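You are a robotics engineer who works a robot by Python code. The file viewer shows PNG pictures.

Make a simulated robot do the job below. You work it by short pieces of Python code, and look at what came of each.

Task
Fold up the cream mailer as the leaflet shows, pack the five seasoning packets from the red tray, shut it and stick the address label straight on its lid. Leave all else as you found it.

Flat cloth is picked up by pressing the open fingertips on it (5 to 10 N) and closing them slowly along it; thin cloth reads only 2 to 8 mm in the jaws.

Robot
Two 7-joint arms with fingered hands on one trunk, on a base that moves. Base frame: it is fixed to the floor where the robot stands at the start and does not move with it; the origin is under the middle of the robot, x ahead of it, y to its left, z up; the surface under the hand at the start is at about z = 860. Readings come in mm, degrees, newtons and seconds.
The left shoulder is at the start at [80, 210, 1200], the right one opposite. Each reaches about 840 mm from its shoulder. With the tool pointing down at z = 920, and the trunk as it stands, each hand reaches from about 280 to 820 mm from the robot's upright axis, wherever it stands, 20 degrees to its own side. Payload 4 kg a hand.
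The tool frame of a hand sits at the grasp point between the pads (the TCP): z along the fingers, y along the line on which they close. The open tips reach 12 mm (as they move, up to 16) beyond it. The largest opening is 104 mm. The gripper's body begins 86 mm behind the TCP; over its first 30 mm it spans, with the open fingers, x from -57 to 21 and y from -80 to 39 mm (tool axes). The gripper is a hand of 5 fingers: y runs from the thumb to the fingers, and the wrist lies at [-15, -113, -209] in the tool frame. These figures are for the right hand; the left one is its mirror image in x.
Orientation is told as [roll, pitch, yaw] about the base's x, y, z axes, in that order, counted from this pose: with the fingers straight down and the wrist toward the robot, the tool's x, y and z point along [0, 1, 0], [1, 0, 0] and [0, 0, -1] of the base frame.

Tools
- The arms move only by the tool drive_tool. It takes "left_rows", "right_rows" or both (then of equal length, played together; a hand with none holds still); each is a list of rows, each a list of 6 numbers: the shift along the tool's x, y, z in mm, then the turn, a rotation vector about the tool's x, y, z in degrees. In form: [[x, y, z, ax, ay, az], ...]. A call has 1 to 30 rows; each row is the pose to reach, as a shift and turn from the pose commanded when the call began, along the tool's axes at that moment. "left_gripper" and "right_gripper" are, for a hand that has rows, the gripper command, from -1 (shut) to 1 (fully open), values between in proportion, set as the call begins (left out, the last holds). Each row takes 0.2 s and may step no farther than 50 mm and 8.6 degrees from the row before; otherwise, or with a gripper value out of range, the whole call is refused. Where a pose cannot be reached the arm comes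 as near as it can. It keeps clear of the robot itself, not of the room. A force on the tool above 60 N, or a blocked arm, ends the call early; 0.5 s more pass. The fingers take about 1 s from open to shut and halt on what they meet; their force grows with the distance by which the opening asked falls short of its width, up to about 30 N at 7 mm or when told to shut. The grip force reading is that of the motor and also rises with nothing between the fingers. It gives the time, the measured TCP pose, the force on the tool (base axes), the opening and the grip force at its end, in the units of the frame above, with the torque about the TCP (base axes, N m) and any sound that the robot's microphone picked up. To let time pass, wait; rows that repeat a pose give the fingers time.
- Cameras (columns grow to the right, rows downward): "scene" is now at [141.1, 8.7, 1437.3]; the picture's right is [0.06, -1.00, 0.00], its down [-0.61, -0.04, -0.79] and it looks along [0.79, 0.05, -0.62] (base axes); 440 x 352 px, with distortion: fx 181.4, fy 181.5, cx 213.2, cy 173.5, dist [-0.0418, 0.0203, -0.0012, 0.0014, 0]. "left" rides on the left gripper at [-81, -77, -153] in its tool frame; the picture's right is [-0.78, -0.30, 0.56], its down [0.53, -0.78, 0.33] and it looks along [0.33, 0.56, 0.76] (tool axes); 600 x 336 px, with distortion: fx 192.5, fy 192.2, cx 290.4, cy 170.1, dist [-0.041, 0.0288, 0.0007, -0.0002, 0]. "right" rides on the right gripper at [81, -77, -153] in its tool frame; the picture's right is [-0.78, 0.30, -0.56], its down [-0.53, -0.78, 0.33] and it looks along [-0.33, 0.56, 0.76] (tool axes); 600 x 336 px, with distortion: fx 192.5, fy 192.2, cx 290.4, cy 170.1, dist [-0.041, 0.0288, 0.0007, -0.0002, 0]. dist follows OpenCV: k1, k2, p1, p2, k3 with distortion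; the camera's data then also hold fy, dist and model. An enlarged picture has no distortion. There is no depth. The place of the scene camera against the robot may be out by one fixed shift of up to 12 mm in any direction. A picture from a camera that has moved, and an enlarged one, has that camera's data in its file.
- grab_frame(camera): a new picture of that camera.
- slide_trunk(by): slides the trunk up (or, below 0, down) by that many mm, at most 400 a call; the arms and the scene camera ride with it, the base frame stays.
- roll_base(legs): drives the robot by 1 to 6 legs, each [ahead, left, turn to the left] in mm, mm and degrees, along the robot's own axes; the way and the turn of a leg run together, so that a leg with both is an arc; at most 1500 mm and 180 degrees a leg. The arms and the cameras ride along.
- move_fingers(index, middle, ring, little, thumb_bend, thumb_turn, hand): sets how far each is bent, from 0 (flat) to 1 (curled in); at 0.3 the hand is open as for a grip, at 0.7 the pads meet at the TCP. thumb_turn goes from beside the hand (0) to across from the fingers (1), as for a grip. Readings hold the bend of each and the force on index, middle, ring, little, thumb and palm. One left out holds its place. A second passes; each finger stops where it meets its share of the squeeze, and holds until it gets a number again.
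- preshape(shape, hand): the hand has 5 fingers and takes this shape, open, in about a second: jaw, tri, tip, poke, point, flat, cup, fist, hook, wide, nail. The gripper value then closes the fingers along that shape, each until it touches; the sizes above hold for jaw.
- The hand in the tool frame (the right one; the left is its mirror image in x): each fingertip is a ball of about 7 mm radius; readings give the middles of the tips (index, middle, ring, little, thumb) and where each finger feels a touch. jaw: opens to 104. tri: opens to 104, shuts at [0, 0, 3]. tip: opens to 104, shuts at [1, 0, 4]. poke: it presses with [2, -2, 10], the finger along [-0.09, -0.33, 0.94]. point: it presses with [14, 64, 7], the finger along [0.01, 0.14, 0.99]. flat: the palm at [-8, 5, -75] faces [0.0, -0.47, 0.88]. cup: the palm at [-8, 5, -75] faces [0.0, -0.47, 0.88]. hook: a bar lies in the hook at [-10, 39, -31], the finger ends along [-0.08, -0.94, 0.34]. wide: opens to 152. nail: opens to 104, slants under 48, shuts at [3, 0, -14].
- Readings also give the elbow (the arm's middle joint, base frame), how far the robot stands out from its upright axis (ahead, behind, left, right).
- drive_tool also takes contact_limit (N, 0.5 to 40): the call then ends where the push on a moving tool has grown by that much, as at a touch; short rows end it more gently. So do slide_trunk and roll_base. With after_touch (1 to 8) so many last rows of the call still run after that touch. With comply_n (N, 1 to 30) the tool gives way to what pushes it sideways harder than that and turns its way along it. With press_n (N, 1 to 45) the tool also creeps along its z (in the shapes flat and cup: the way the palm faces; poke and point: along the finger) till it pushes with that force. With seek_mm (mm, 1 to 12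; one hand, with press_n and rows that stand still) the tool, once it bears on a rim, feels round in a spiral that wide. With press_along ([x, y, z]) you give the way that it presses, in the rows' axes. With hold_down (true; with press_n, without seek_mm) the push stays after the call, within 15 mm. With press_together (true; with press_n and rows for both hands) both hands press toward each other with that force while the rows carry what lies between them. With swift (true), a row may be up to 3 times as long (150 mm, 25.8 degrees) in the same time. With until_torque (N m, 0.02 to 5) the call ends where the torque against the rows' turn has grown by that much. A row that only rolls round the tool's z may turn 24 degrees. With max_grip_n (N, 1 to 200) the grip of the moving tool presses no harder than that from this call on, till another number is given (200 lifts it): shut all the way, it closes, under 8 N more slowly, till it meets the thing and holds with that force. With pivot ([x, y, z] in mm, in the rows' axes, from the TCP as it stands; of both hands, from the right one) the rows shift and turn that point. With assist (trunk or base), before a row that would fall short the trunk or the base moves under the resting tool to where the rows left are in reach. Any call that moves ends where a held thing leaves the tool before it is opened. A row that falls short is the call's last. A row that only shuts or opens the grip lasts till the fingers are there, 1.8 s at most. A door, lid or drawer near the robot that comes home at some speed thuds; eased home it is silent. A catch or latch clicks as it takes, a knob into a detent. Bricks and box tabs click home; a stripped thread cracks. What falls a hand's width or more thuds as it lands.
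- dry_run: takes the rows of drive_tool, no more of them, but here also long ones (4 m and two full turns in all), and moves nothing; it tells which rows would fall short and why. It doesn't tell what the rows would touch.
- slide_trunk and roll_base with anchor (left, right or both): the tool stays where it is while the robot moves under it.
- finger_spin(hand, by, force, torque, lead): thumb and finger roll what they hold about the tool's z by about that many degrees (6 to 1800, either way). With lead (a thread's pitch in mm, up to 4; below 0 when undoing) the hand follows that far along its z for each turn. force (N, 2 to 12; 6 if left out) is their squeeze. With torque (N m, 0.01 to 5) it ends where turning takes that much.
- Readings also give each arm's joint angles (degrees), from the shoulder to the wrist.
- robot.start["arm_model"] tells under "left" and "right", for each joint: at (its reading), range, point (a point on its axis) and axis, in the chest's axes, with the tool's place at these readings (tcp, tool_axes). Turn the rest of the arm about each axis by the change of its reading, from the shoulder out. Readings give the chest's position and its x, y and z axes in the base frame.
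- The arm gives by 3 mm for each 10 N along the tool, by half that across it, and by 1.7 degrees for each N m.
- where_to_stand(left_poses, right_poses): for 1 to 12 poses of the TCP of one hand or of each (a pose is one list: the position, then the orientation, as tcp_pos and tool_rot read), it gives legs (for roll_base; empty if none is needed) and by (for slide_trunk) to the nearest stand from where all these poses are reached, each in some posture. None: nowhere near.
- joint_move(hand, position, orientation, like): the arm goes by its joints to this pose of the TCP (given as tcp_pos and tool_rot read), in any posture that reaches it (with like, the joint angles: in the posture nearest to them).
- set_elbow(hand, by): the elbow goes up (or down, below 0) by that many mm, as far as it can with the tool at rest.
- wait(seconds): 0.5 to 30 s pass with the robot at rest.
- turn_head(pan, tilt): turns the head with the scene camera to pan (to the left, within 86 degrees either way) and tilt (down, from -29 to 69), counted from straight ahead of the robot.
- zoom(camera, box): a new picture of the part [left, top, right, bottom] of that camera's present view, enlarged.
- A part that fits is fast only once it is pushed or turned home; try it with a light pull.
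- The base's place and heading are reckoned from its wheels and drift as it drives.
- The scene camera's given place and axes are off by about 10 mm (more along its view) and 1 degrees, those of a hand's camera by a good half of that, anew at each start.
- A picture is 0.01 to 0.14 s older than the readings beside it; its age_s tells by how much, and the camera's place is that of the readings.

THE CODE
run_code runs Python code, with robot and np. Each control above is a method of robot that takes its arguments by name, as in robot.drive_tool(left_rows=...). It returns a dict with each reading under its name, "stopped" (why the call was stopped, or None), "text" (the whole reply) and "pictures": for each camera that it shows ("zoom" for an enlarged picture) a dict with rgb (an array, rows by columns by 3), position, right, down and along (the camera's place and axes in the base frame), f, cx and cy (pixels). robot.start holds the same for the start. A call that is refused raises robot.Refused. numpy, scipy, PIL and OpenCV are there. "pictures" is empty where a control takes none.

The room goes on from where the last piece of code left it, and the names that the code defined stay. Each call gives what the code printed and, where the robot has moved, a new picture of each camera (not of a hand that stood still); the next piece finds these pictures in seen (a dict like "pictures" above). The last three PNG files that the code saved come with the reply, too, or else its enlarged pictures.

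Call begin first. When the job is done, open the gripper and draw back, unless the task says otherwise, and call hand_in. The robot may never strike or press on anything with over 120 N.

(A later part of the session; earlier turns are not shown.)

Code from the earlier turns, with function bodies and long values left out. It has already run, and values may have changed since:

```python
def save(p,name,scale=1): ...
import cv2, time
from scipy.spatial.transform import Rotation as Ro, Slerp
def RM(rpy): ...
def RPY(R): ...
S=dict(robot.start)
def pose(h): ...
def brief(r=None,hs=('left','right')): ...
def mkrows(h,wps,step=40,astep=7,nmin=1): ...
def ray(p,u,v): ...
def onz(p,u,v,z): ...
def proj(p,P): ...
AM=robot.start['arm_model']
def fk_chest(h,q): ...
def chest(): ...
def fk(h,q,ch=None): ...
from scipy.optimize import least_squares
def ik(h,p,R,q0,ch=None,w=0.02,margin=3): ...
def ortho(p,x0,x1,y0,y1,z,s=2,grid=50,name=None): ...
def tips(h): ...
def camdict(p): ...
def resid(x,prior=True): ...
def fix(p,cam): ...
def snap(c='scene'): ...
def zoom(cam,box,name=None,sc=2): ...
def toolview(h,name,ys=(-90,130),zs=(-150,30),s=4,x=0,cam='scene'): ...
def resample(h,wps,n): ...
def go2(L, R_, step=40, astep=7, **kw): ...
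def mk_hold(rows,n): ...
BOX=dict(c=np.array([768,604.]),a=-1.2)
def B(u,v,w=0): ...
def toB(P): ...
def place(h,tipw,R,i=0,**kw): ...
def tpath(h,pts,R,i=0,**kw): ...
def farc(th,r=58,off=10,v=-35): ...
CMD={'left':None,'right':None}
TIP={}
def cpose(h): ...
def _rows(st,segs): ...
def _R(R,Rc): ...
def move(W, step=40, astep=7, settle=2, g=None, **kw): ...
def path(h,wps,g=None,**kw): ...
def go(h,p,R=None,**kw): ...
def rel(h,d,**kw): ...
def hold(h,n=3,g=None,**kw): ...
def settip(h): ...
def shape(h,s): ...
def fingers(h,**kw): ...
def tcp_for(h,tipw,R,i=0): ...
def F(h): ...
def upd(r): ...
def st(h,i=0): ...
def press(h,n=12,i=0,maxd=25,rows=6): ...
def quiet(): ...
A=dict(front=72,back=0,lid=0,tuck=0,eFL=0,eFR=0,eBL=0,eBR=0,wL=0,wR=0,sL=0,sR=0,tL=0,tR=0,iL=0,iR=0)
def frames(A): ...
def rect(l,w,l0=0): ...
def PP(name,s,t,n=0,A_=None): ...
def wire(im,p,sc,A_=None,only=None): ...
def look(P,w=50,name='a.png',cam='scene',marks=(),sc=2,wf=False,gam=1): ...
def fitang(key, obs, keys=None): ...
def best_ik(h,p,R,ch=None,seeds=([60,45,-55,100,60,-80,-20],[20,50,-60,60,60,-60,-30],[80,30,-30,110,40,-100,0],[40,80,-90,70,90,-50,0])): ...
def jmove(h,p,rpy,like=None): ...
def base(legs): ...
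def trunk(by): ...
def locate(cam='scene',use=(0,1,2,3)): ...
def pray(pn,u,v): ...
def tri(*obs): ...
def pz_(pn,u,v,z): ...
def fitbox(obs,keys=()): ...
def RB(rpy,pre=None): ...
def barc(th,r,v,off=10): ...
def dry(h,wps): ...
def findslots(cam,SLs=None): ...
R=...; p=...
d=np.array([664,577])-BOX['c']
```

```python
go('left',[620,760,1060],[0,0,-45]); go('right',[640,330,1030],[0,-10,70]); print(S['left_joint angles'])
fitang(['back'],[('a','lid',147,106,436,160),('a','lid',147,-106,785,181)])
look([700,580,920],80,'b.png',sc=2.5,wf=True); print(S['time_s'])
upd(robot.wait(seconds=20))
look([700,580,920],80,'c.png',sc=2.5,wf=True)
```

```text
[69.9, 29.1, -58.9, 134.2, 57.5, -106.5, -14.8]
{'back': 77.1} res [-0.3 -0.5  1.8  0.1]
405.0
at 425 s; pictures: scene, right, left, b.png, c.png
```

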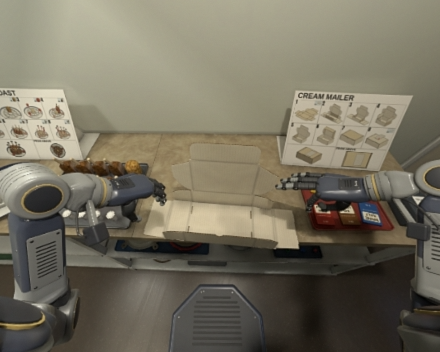

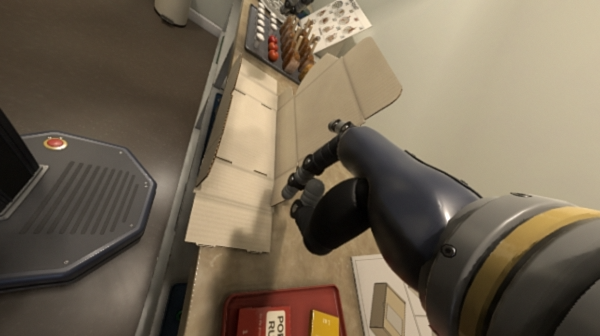

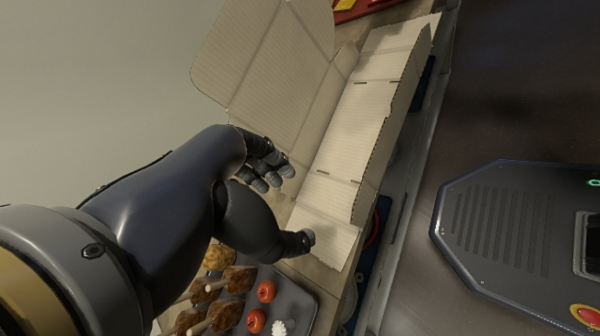

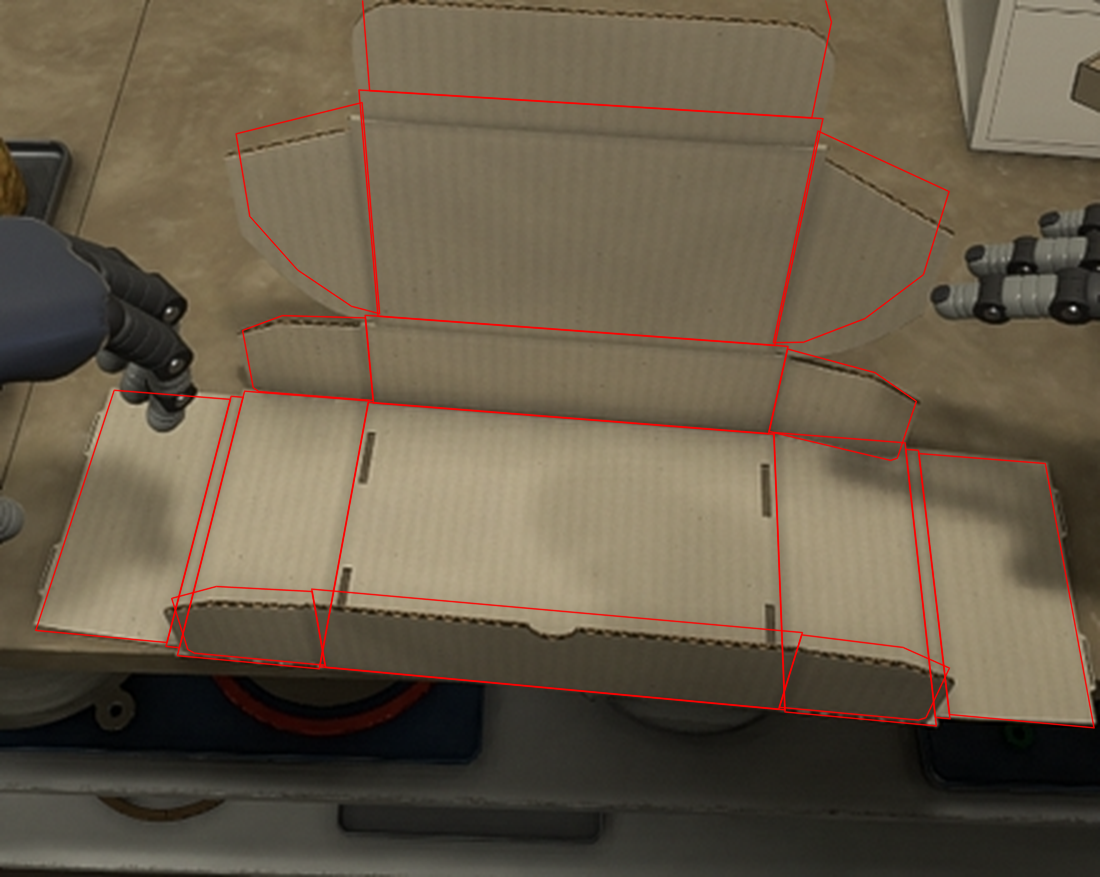

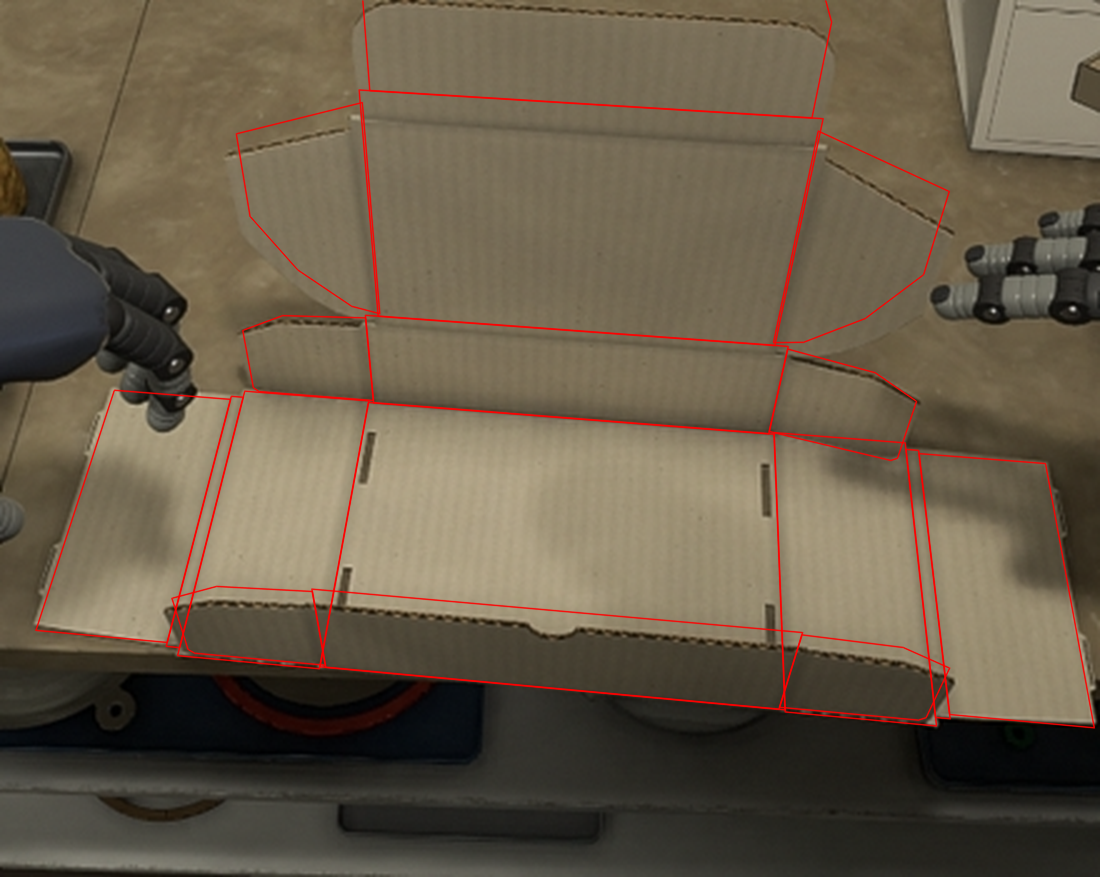

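```python
fitang(['back'],[('c','lid',147,106,350,118),('c','lid',147,-106,826,147)]); fitang('front',[('c','front',71,0,552,627)])
def onefinger(h):
    shape(h,'poke'); fingers(h,index=0); upd(robot.wait(seconds=2)); settip(h); print(h,TIP[h][0],S[h+'_bend'])
go('right',[650,300,1030],[0,0,75]); onefinger('right')
settip('left'); RH=RB([0,-5,0])
tpath('left',[B(-38,-75,170),B(-38,-80,110)],RH,1); print(S['left_joint angles'])
tpath('left',[B(-38,-80,18)],RH,1,step=15); st('left',1); press('left',25,1,rows=8); locate(); print(toB(tips('left')))
quiet()
```

```text
{'back': 82.6} res [ 0.1 -0.7  1.1  0.5]
{'front': 95.3} res [0.4 0. ]
right [10.3 73.3 -5.2] [0.18, 0.93, 0.95, 0.96, 1.0, 1.0]
OFF left [-2.3 -8.  -1.4] [ 0.   0.1 -0.2] [-0.6, 0.1, -0.6] []
[-48.4, 16.2, -28.1, 107.8, -32.8, -104.1, 57.9]
left tip [-33.9 -73.6  18.4] F [-0.2 -0.  -0.2] ff [0.1, 0.0, 0.0, 0.0, 0.0, 0.0]
press left [-34.8 -72.6   9. ] [-3.3  3.2 20.5] [10.0, 14.8, 0.1, 0.0, 0.1, 0.1] None
scene [(0, array([714. , 681.5])), (2, array([696. , 461.6]))]
BOX [665.8 574.7] -4.67 res 0.0
[[ -34.6  -89.7    7.6]
 [ -35.2  -72.4    9. ]
 [ -35.7  -55.9   11.5]
 [ -33.7  -40.4   24. ]
 [-100.7  -84.6    0.3]]
at 439 s; pictures: scene, right, left, z.png
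```

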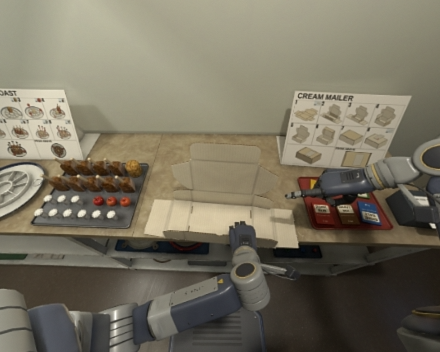

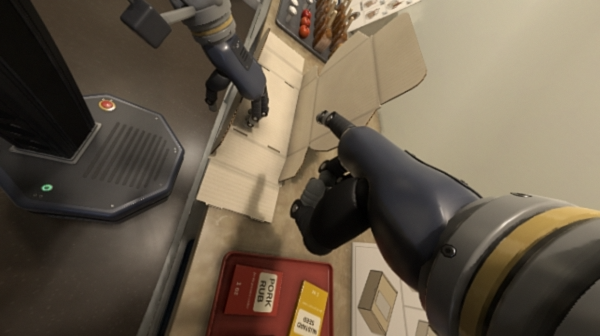

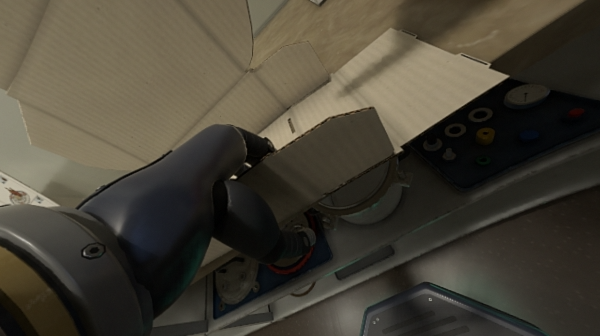

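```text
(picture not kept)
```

```python
settip('right'); print(TIP['right'][0])
RP=RB([0,-5,88])
W=[tcp_for('right',q,RP,0) for q in[B(60,-230,130),B(112,-215,100),B(112,-80,98)]]
dry('right',W); path('right',W,step=20); st('right',0)
for ths in[(90,100,110),(118,125),(131,136)]:
    path('right',[tcp_for('right',barc(th,98,-80,10),RP,0) for th in ths],step=8); st('right',0)
    if np.linalg.norm(F('right'))>12: break
A['back']=130; look(B(30,-100,80),150,'c.png',cam='right',wf=['base','back','lid']); st('left',1)
path('right',[tcp_for('right',barc(th,98,-80,10),RP,0) for th in(120,105,90,72)],step=12); st('right',0)
A['back']=91; look([700,580,920],80,'b.png',sc=2.5,wf=True)
```

```text
[ 12.3  96.  -25.1]
every row is in reach
right tip [110.5 -76.6  97.2] F [ 0.   0.  -0.3] ff [0.1, 0.1, 0.1, 0.0, 0.1, 0.0]
right tip [ 48.8 -79.5  97.6] F [ 3.1 -0.8 -0.2] ff [2.4, 0.0, 0.0, 0.0, 0.0, 0.0]
right tip [ 39.2 -77.9  95.9] F [ 0.5 -0.3  0.3] ff [1.0, 0.0, 0.0, 0.0, 0.0, 0.0]
right tip [  9.  -80.5  69.2] F [1.6 0.9 1.4] ff [4.4, 0.0, 0.0, 0.0, 0.1, 0.0]
left tip [-26.9 -75.3   8.5] F [ 1.4  1.3 24.4] ff [0.0, 24.8, 0.1, 0.0, 0.0, 0.9]
right tip [115.8 -80.5  87.7] F [-0.3 -0.   0.2] ff [0.0, 0.0, 0.0, 0.1, 0.0, 0.1]
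at 454 s; pictures: scene, right, left, c.png, b.png
```

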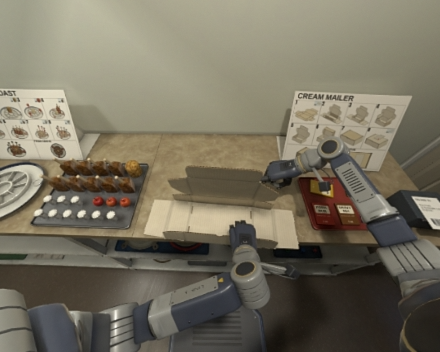

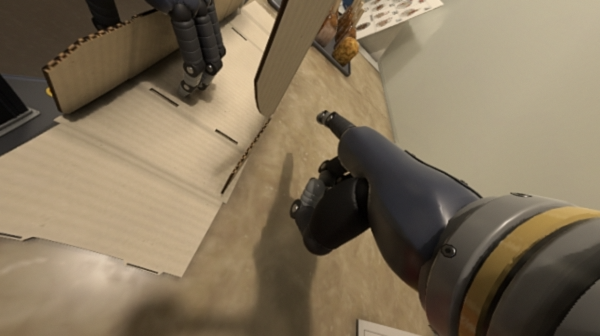

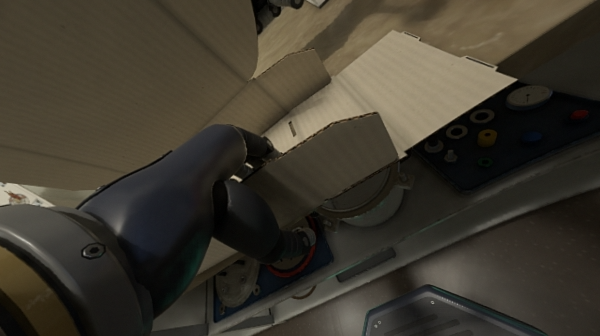

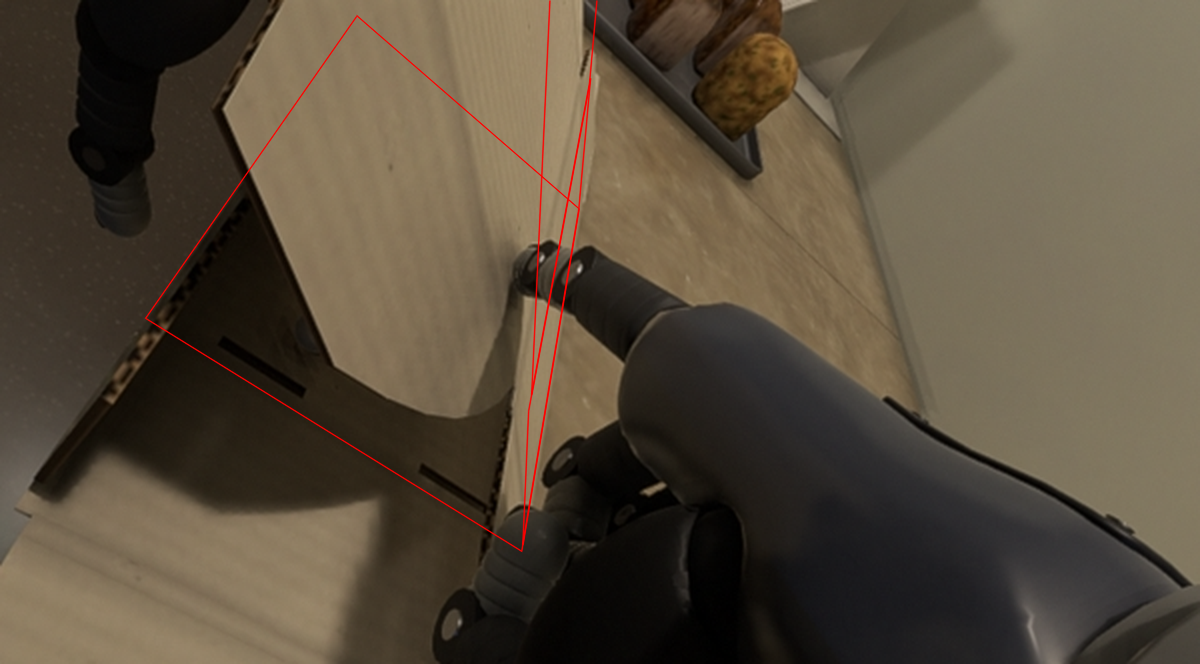

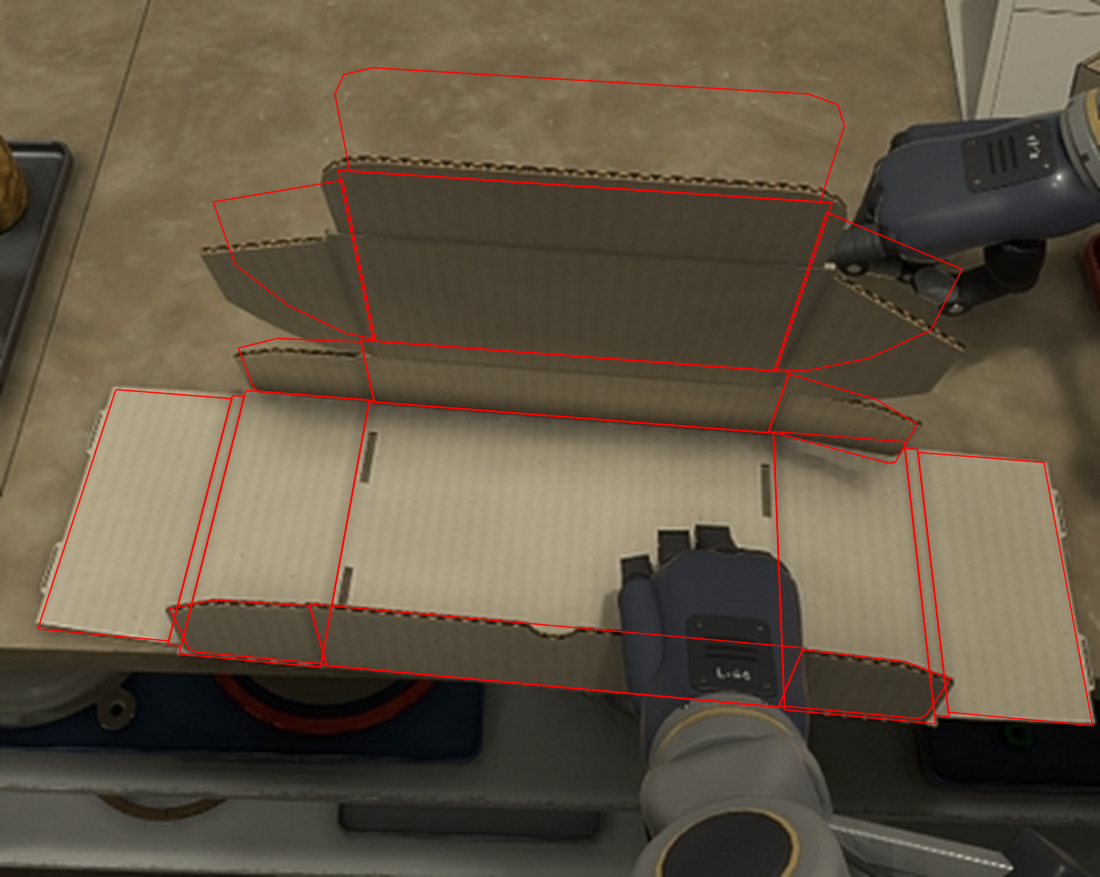

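```python
A['back']=99
fitang(['back','lid'],[('b','lid',147,106,327,232),('b','lid',147,-106,833,266),('b','back',71,113,358,354),('b','back',71,-106,778,387)])
fitang('wR',[('b','wR',63,117,965,348)]); fitang('wL',[('b','wL',63,117,202,250)]); fitang('eBR',[('b','eBR',70,52,921,424)]); fitang('eBL',[('b','eBL',70,52,235,354)])
tpath('right',[B(116,-215,90),B(40,-225,110)],RP,0,step=25)
look(B(40,-130,110),140,'c.png',cam='right',wf=True); look([700,580,920],80,'b.png',sc=2.5,wf=True)
```

```text
{'back': 98.2, 'lid': 1.5} res [-1.3 -0.8  2.2  0.4 -0.6  0.7 -2.1 -0.7]
{'wR': 17.9} res [-1.6 -0.4]
{'wL': -1.0} res [-1.9 -0.5]
{'eBR': 6.1} res [-3.1 -0.1]
{'eBL': -2.0} res [1.3 0.3]
at 457 s; pictures: scene, right, c.png, b.png
```

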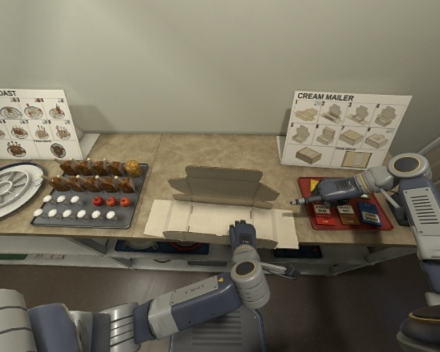

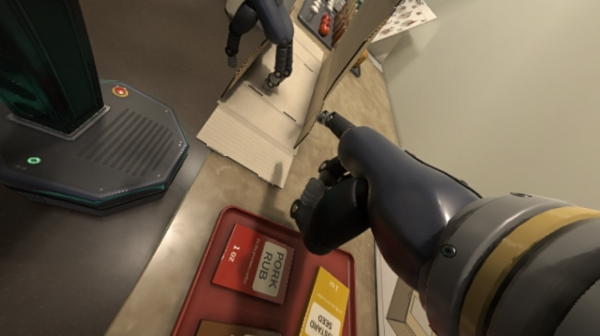

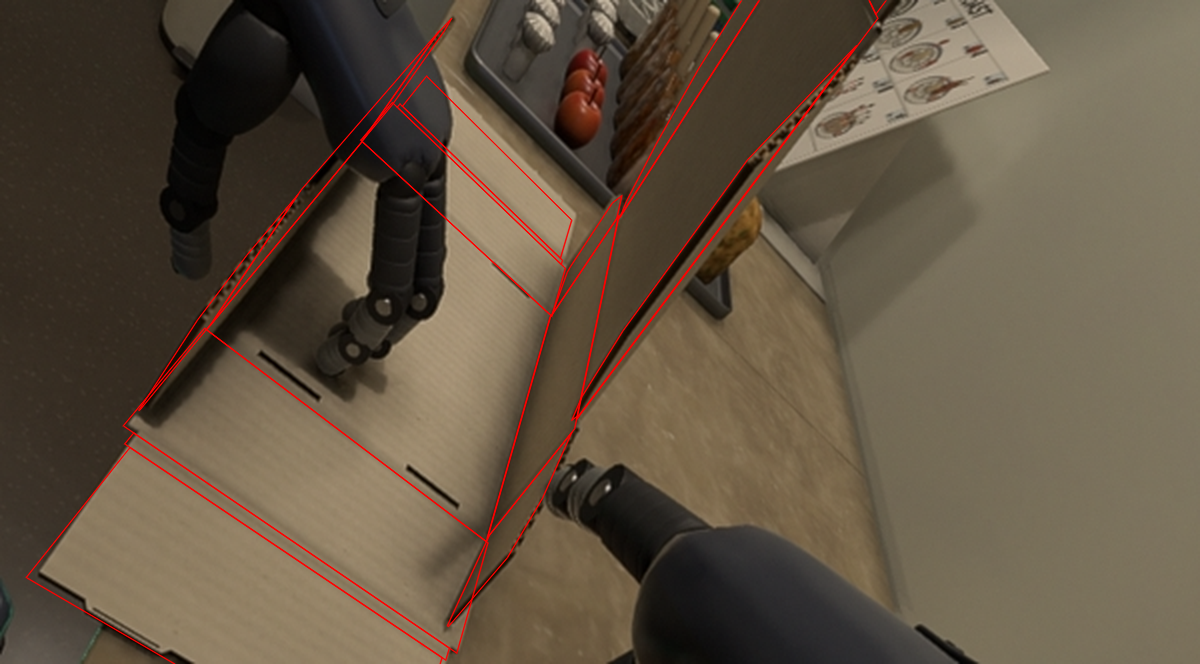

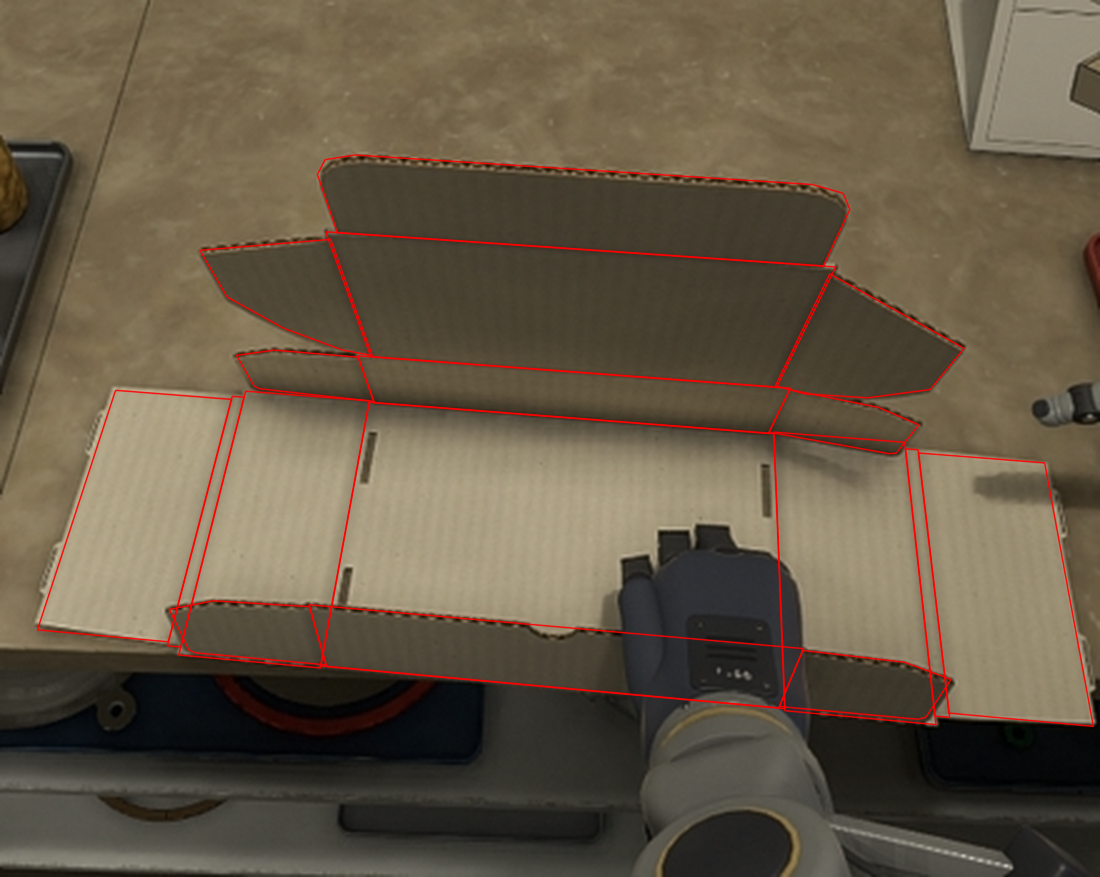

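```python
RQ=RB([0,-5,65])
tpath('right',[B(10,-200,135),B(15,-157,135)],RQ,0,step=25)
tpath('right',[B(85,-157,135)],RQ,0,step=8); st('right')
look([700,500,950],60,'a.png',sc=2,wf=True)
tpath('right',[B(15,-157,135),B(10,-220,135)],RQ,0,step=15)
look([700,580,920],80,'b.png',sc=2.5,wf=True)
```

```text
right tip [  86.  -159.   135.3] F [ 0.2  0.4 -0.1] ff [0.1, 0.0, 0.0, 0.0, 0.1, 0.0]
at 464 s; pictures: scene, right, a.png, b.png
```

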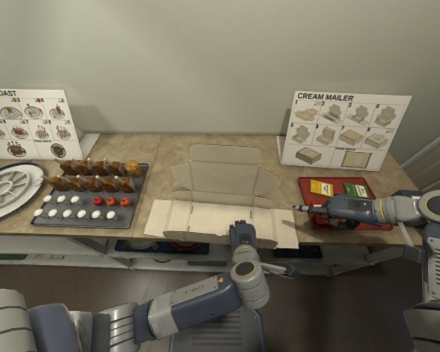

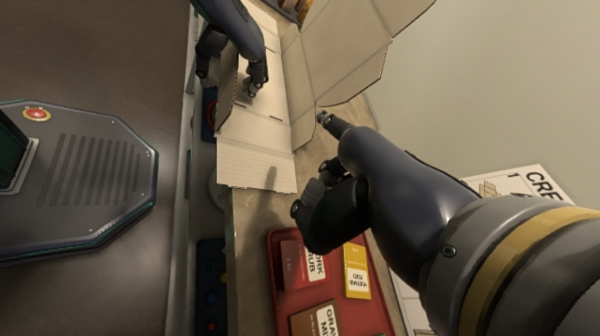

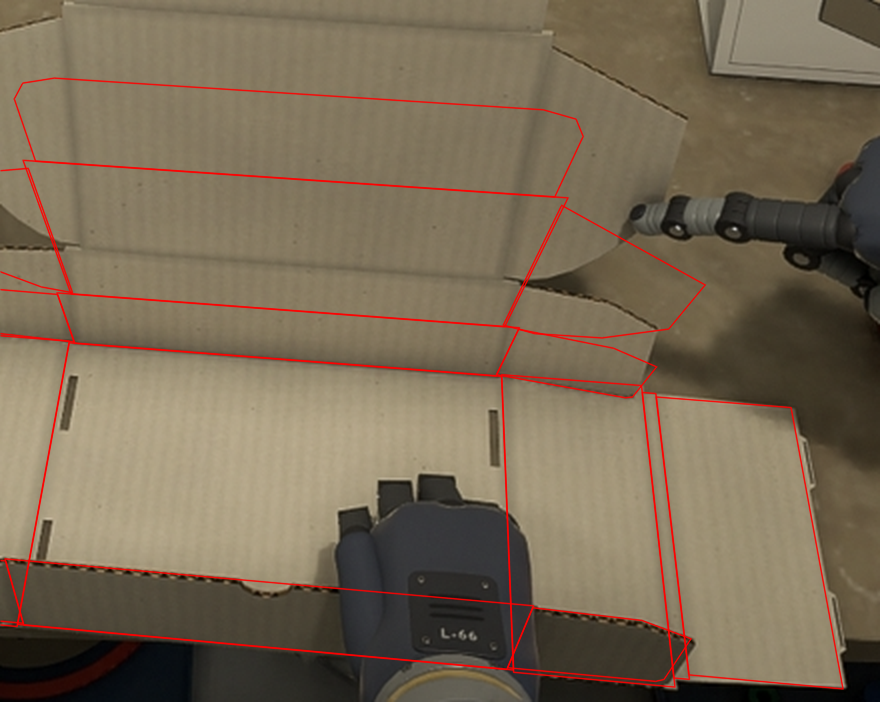

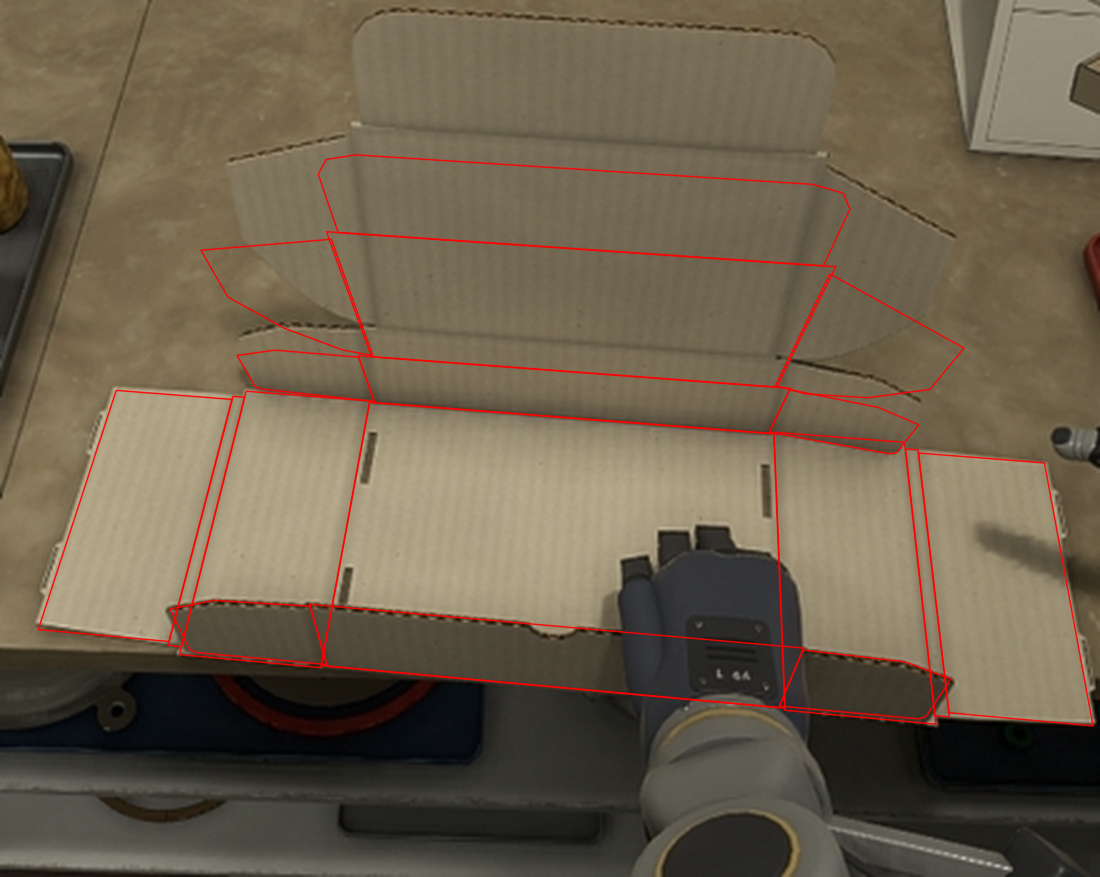

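```python
A.update(back=84,lid=0,wR=15)
def lift(h,dz):
    CMD[h]=None; r=move({h:[(pose(h)[0]+[0,0,dz+12],None)]},step=20,settle=0); CMD[h]=None; hold(h,2); CMD[h]=None
def press(h,n=12,i=0,maxd=25,rows=6):
    rel(h,[0,0,-maxd],step=4,contact_limit=3,settle=0)
    r=hold(h,rows,press_n=n,press_along=[float(v) for v in pose(h)[1].T@[0,0,-1.]],hold_down=True)
    print('press',h,toB(tips(h)[i]),F(h),S[h+'_finger forces'],S.get('stopped'))
lift('left',110)
go('left',[620,720,1040],[0,0,-45]); hold('left',4,g=1); settip('left')
go('left',B(-10,31,130),RB([0,0,-90])); print(S['left_joint angles'])
go('left',B(-10,31,24),step=20); press('left',26,1,rows=8); print(toB(tips('left'))); locate()
def earpt(k,phi,t=55,s=24,off=9.5): return PP(k,t,s,-off,{k:phi})
RE=RB([0,0,85])
W=[tcp_for('right',q,RE,0) for q in[B(-100,-230,110),B(-100,-200,24),B(-95,-168,24)]]
dry('right',W); path('right',W,step=25); st('right'); print(S['right_joint angles'])
look([680,520,900],70,'b.png',sc=2.5,wf=True)
```

```text
OFF left [ -0.5   1.5 -14.8] [ 0.5  2.8 -0.3] [-0.4, -0.7, -0.3] []
[-1.5, 23.6, -15.6, 104.3, 45.9, -110.7, -55.7]
press left [  0.5 -28.2   6.7] [-2.1  3.4 20.6] [0.0, 20.8, 0.0, 0.0, 5.8, 0.1] None
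[[-16.3 -28.8   7.9]
 [  0.5 -28.2   6.7]
 [ 17.2 -29.2  11.9]
 [ 32.2 -24.3  29.3]
 [ -9.2  90.7   5.9]]
scene [(2, array([689.4, 461.3]))]
BOX [659.1 574.4] -4.67 res 0.0
right hand would fall short: row 1, 2, 3 (row 1: joint 1, 6 at its end (1 is at the shoulder); short by 37.0 mm and 9.0 degrees; another posture of the arm reaches the last pose; with assist the robot looks for a place from which the rows are in reach)
right fingertips at the last pose, as now bent (base frame): [[552.0, 416.0, 888.0], [556.0, 313.0, 909.0], [571.0, 307.0, 917.0], [582.0, 303.0, 924.0], [541.0, 317.0, 903.0]]
OFF right [ 27.3 -59.   93.5] [ 1.9 -0.8 -8. ] [-0.1, 0.8, 0.7] ['right hand out of reach, approached as far as the arm can: row 3 (row 3: joint 1, 6 at its end (1 is at the shoulder); short by 15.0 mm and 3.0 degrees)']
right tip [ -49.  -224.9  121.4] F [-0.1  0.8  0.7] ff [0.0, 0.0, 0.0, 0.1, 0.0, 0.1]
[106.2, 27.5, -68.4, 106.3, 71.1, -114.6, -81.3]
at 480 s; pictures: scene, right, left, b.png
```

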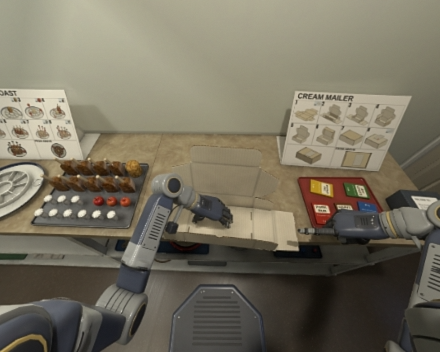

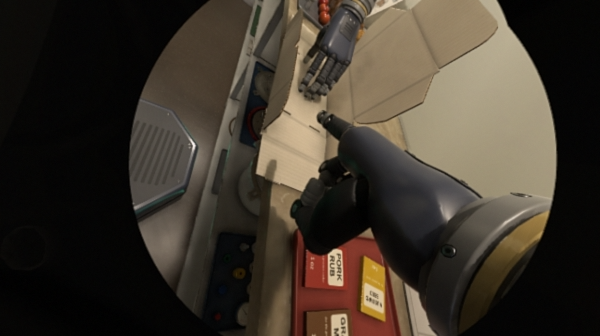

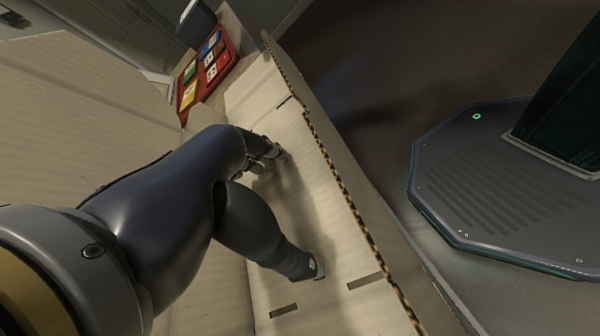

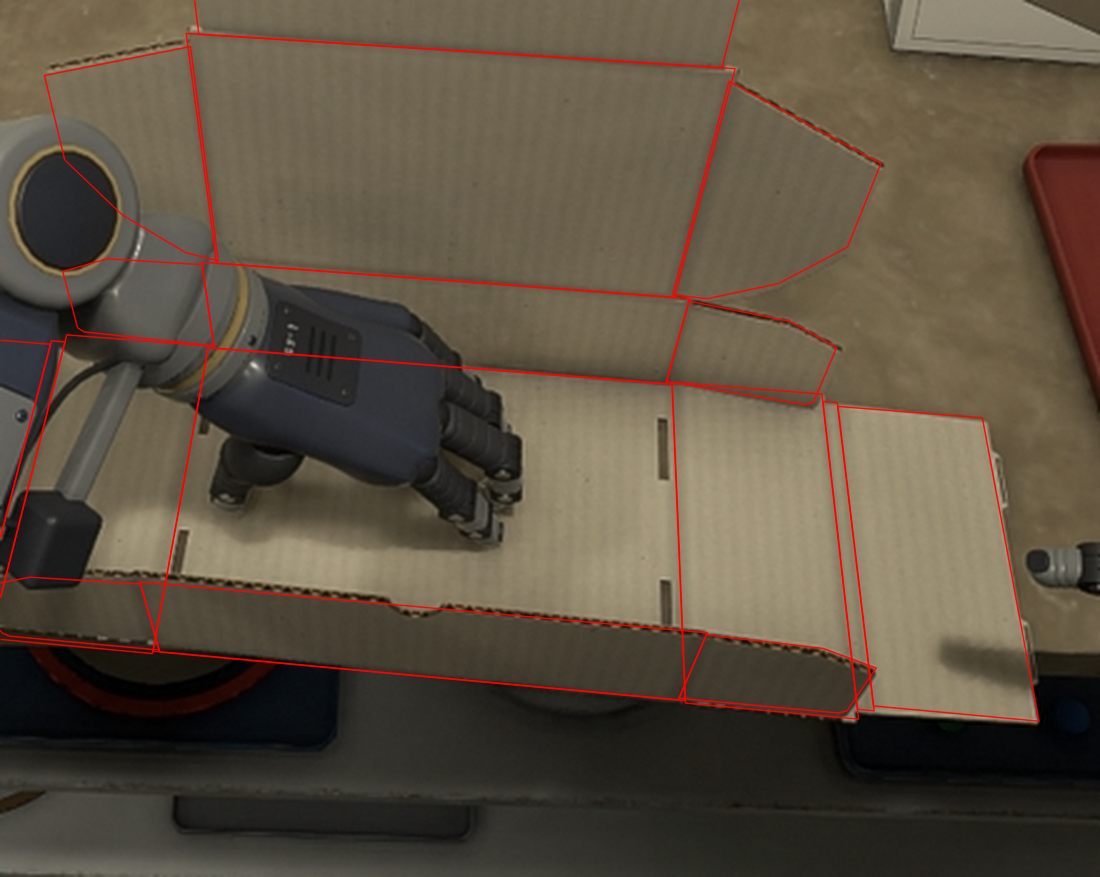

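```python
def dry(h,wps):
    t=robot.dry_run(**{h+'_rows':_rows(cpose(h),[(p,_R(R,cpose(h)[1])) for p,R in wps])})['text']
    if t.startswith('every'): return True
    print(t.split('\n')[0]); return False
def spath(h,wps,**kw):
    if not dry(h,wps): raise RuntimeError('not in reach')
    return path(h,wps,**kw)
def stpath(h,pts,R,i=0,**kw):
    Rs=R if isinstance(R,list) and np.ndim(R[0])>0 else [R]*len(pts)
    return spath(h,[tcp_for(h,q,r_,i) for q,r_ in zip(pts,Rs)],**kw)
lift('left',110)
base([[-90,0,0]]); trunk(30); brief()
c0,C0=chest()
for h,(p,R) in[('left',(B(-10,31,10),RB([0,0,-90]))),('right',tcp_for('right',B(-95,-168,24),RB([0,0,70]),0)),('right',tcp_for('right',B(-25,-70,24),RB([0,0,85]),0)),('right',tcp_for('right',B(95,-168,24),RB([0,0,90]),0)),('right',tcp_for('right',B(0,-290,24),RB([0,0,90]),0))]:
    q,e,ea=best_ik(h,p,R); print('  ',h,q,round(e,1),round(ea,1))
locate(); quiet()
```

```text
OFF left [ -0.9  -5.  -12.9] [2.  0.6 0.3] [0.1, 1.6, -0.3] []
[194.6, 583.2, 0.5] None
[198.4, 581.8, 1321.3] None
t 488.1 stopped None
  left [570.5, 600.7, 1011.1] [0.0, 0.2, -94.7] F [-0.5, 0.6, -0.2] w 97.5 ff [0.0, 0.0, 0.0, 0.1, 0.1, 0.0] J [-1.7, 22.3, -16.0, 103.0, 44.8, -108.5, -57.1]
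  right [488.4, 256.8, 984.2] [-0.1, -2.0, 72.3] F [0.7, 0.8, -0.1] w 86.4 ff [0.0, 0.1, 0.0, 0.0, 0.0, 0.0] J [106.6, 27.4, -68.8, 106.5, 71.0, -114.5, -81.4]
   left [ 26.4  39.3 -68.1  68.4  70.5 -70.4 -68.9] 0.0 0.0
   right [  71.2   -2.9  -32.5   98.    35.1 -102.7  -97.8] 0.0 0.0
   right [ 63.   29.4 -74.8  80.7  63.7 -78.  -74.7] 0.0 0.0
   right [  35.5   52.9  -51.1   32.1   76.9  -81.7 -102.6] 0.0 0.0
   right [  61.5   47.3  -57.5   46.7   73.9  -92.2 -110.3] 0.0 0.0
scene [(2, array([690.5, 460.7]))]
BOX [660.2 573.9] -4.67 res 0.0
at 490 s; pictures: scene, right, left, z.png
```

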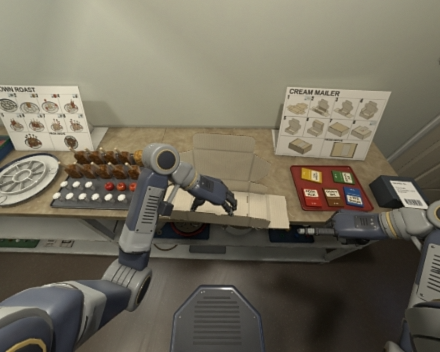

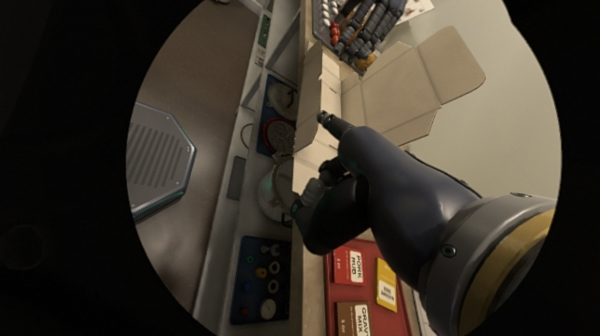

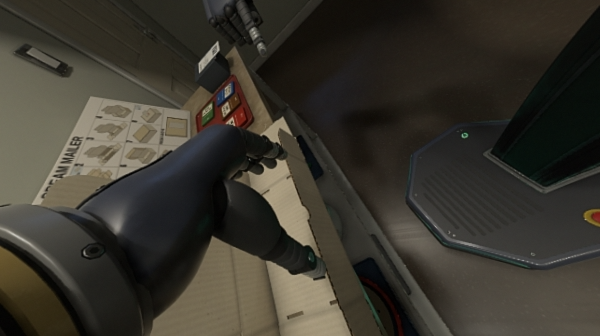

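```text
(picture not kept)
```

```python
shape('left','jaw'); hold('left',3,g=1); settip('left'); print(TIP['left'])
go('left',B(-10,120,180),RB([0,0,-70])); locate()
spath('left',[(B(-8,31,130),RB([0,-1.5,-90])),(B(-8,31,24),None)],step=25); press('left',24,1,rows=8); print(toB(tips('left'))); locate()
RE=RB([0,0,62])
stpath('right',[B(-110,-220,110),B(-105,-190,24),B(-92,-168,24)],RE,0,step=25); st('right'); print(S['right_joint angles'])
look([680,520,900],70,'b.png',sc=2.5,wf=True)
```

```text
[[ -6.   59.1   3.1]
 [ 11.2  58.4   3.5]
 [ 27.6  60.7   0.3]
 [ 42.7  55.  -19.4]
 [ -0.1 -58.5   1.5]]
scene [(0, array([712. , 680.5])), (2, array([690.3, 460.7]))]
BOX [661.9 574.5] -5.65 res 0.1
press left [  3.8 -28.8   7.1] [-1.7  3.  20.7] [0.0, 13.7, 0.0, 0.1, 11.8, 0.0] None
[[-12.2 -28.1   8.3]
 [  3.8 -28.8   7.1]
 [ 21.3 -29.7  11.7]
 [ 36.1 -23.4  31.5]
 [ -5.6  91.4   6.3]]
scene [(2, array([690.4, 460.9]))]
BOX [662.1 574.5] -5.65 res 0.0
right hand would fall short: row 1, 2 (row 1: joint 1, 6 at its end (1 is at the shoulder); short by 36.0 mm and 13.0 degrees; another posture of the arm reaches the last pose; with assist the robot looks for a place from which the rows are in reach)
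Traceback (most recent call last):
  File "code62", line 6, in <module>
    stpath('right',[B(-110,-220,110),B(-105,-190,24),B(-92,-168,24)],RE,0,step=25); st('right'); print(S['right_joint angles'])
    ~~~~~~^^^^^^^^^^^^^^^^^^^^^^^^^^^^^^^^^^^^^^^^^^^^^^^^^^^^^^^^^^^^^^^^^^^^^^^^
  File "code61", line 11, in stpath
    return spath(h,[tcp_for(h,q,r_,i) for q,r_ in zip(pts,Rs)],**kw)
  File "code61", line 7, in spath
    if not dry(h,wps): raise RuntimeError('not in reach')
                       ^^^^^^^^^^^^^^^^^^^^^^^^^^^^^^^^^^
RuntimeError: not in reach
at 503 s; pictures: scene, left, 623_zoom.png, 629_zoom.png, 630_zoom.png
```

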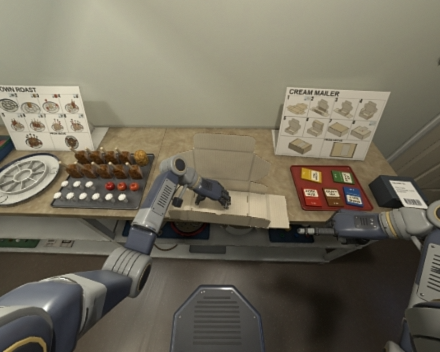

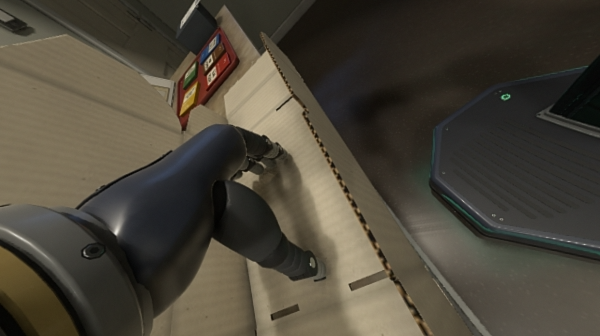

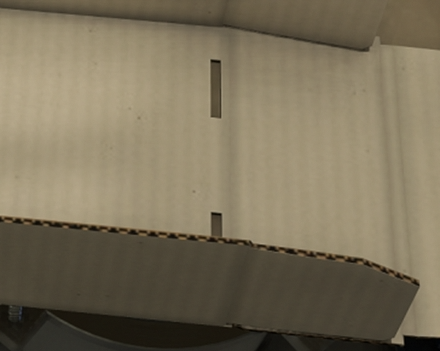

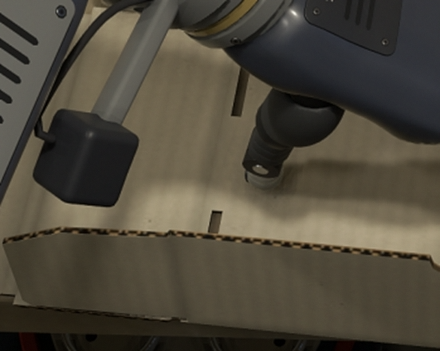

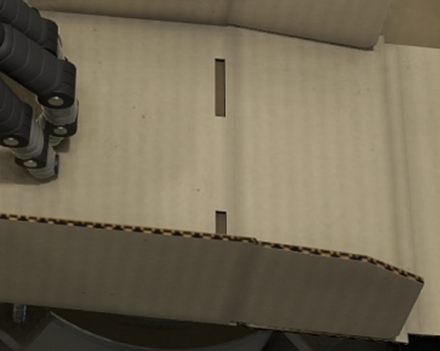

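```python
RE=RB([0,0,35])
W=[tcp_for('right',q,r_,0) for q,r_ in[(B(-105,-190,110),RE),(B(-105,-175,24),RE),(B(-92,-166,24),RE)]]
W2=[tcp_for('right',earpt('eFR',ph),RB([0,0,yw]),0) for ph,yw in[(0,35),(20,38),(40,42),(60,47),(80,52),(100,58),(115,62),(130,65)]]
if dry('right',W+W2):
    path('right',W,step=25); st('right'); print(S['right_joint angles'])
    path('right',W2[:5],step=8); st('right')
    A['eFR']=80; look([660,520,900],60,'a.png',sc=2,wf=True)
    path('right',W2[5:],step=8); st('right')
    A['eFR']=128; look([660,520,900],60,'b.png',sc=2,wf=True)
    path('right',W2[2:7][::-1],step=12); st('right')
    A['eFR']=90; look([660,520,900],60,'c.png',sc=2,wf=True)
```

```text
right hand would fall short: row 1, 2, 3, 4, 5 (row 1: joint 1, 6 at its end (1 is at the shoulder); short by 88.0 mm and 41.0 degrees; another posture of the arm reaches the last pose; with assist the robot looks for a place from which the rows are in reach)
at 505 s; pictures: scene
```

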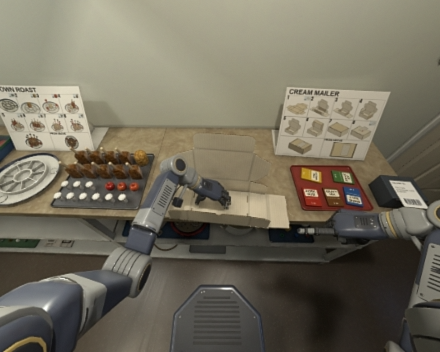

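```python
def margin_ik(h,p,R,n=12,seed=0,pref=None):
    rg=np.array(AM[h]['range']); mid=rg.mean(1); half=(rg[:,1]-rg[:,0])/2; rs=np.random.RandomState(seed); out=[]
    R=_R(R,None); p=np.array(p,float)
    for i in range(n):
        q0=np.array([50,35,-55,90,55,-80,-40])+rs.randn(7)*[35,25,30,20,35,15,45]
        q0=np.clip(q0,rg[:,0]+3,rg[:,1]-3)
        def f(q):
            pp,RR,_=fk(h,q); return np.r_[pp-p,3*np.degrees(Ro.from_matrix(RR@R.T).as_rotvec()),.5*((q-mid)/half)**4]
        s=least_squares(f,q0,bounds=(rg[:,0]+2,rg[:,1]-2),max_nfev=80); e=f(s.x)
        if np.linalg.norm(e[:6])<1: out.append((np.abs((s.x-mid)/half).max(),s.x))
    out.sort(key=lambda o:o[0]); res=[]
    for m,q in out:
        if all(np.abs(q-r[1]).max()>15 for r in res): res.append((m,q))
    return res
for q_,yw in[(B(-110,-200,130),45),(B(-92,-166,24),45),(B(-92,-166,24),62),(B(-25,-70,24),65)]:
    p,R=tcp_for('right',q_,RB([0,0,yw]),0)
    for m,q in margin_ik('right',p,R): print(yw,round(m,2),q,fk('right',q)[2][3])
print(S['right_elbow'])
```

```text
45 0.83 [-12.9 -22.5  51.8 127.   52.9 -95.2 -60.3] [ 147.7  359.3 1048.8]
45 0.9 [  12.9  -14.8   32.8  127.    46.2 -103.6  -67.6] [ 185.6  403.8 1035.7]
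45 0.96 [  97.4   98.3 -141.   127.    65.7   -8.8   -5.7] [ 224.7   81.8 1379.6]
45 0.7 [ 26.1 -21.4   9.  111.4  38.9 -80.4 -76.3] [ 160.2  431.1 1049.2]
45 0.73 [ 42.  -21.   -1.9 111.4  35.6 -83.8 -81. ] [ 179.1  456.3 1048.6]
45 0.99 [  95.6   71.2 -145.   111.4   35.7  -16.2    9.7] [ 236.3   85.8 1239.9]
62 0.8 [ -1.4 -10.   34.  102.5  42.4 -92.  -85.6] [ 205.5  382.  1028.8]
62 0.82 [ 15.3  -8.6  19.9 102.5  39.9 -94.  -87.9] [ 214.6  395.9 1027.7]
62 0.83 [ 34.6  -8.    3.1 102.5  37.4 -95.8 -90.1] [ 223.8  408.6 1027.2]
62 0.84 [ 50.   -8.2 -10.4 102.5  35.5 -97.1 -91.8] [ 231.2  418.  1027.4]
62 0.92 [  91.1   71.1 -135.5  102.5   93.   -24.5  -55.5] [ 256.3   84.6 1237.7]
65 0.73 [ 37.4   0.6 -24.8  95.   35.2 -83.7 -71.7] [ 257.1  375.5 1021.4]
65 0.77 [  79.    47.1 -112.8   95.    67.2  -46.2  -39.9] [ 300.5  148.9 1122.9]
[223.5, 251.7, 1049.1]
at 505 s; pictures: none, as the robot has not moved
```

```python
def jcheck(h,q1,i=0):
    q0=np.array(S[h+'_joint angles']); P=[]
    for s in np.linspace(0,1,7):
        p,R,pts=fk(h,q0+(q1-q0)*s); P.append(np.r_[p+R@TIP[h][i],pts[3]])
    print(np.array(P))
p,R=tcp_for('right',B(-115,-195,110),RB([0,0,52]),0)
q,e,ea=ik('right',p,R,[30,-12,10,115,40,-98,-80]); print(q,e,ea); jcheck('right',q)
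jmove('right',p,R,like=q)
RE=RB([0,0,52])
W=[tcp_for('right',q,r_,0) for q,r_ in[(B(-108,-180,24),RE),(B(-92,-166,24),RE)]]
W2=[tcp_for('right',earpt('eFR',ph),RB([0,0,yw]),0) for ph,yw in[(0,52),(20,52),(40,52),(60,52),(80,55),(100,58),(115,62),(130,65)]]
print(dry('right',W+W2))
```

```text
[  33.2  -10.6   14.7  121.4   42.  -108.3  -78.9] 0.001694740954015637 0.0004498021046066243
[[ 500.5  351.2 1015.2  219.8  251.8 1051.6]
 [ 541.5  365.8 1033.9  251.3  277.4 1037.4]
 [ 568.   381.  1046.   270.2  310.3 1027.6]
 [ 580.2  393.4 1046.4  274.9  345.5 1022.2]
 [ 578.   401.  1033.   265.6  378.1 1021.1]
 [ 560.7  401.6 1006.9  244.4  403.3 1023.9]
 [ 528.4  391.8  973.   214.3  417.6 1030.2]]
right [35.7, -10.7, 13.4, 121.7, 42.1, -108.9, -79.8] [220.5, 421.4, 1028.9] None
True
at 511 s; pictures: scene, right
```

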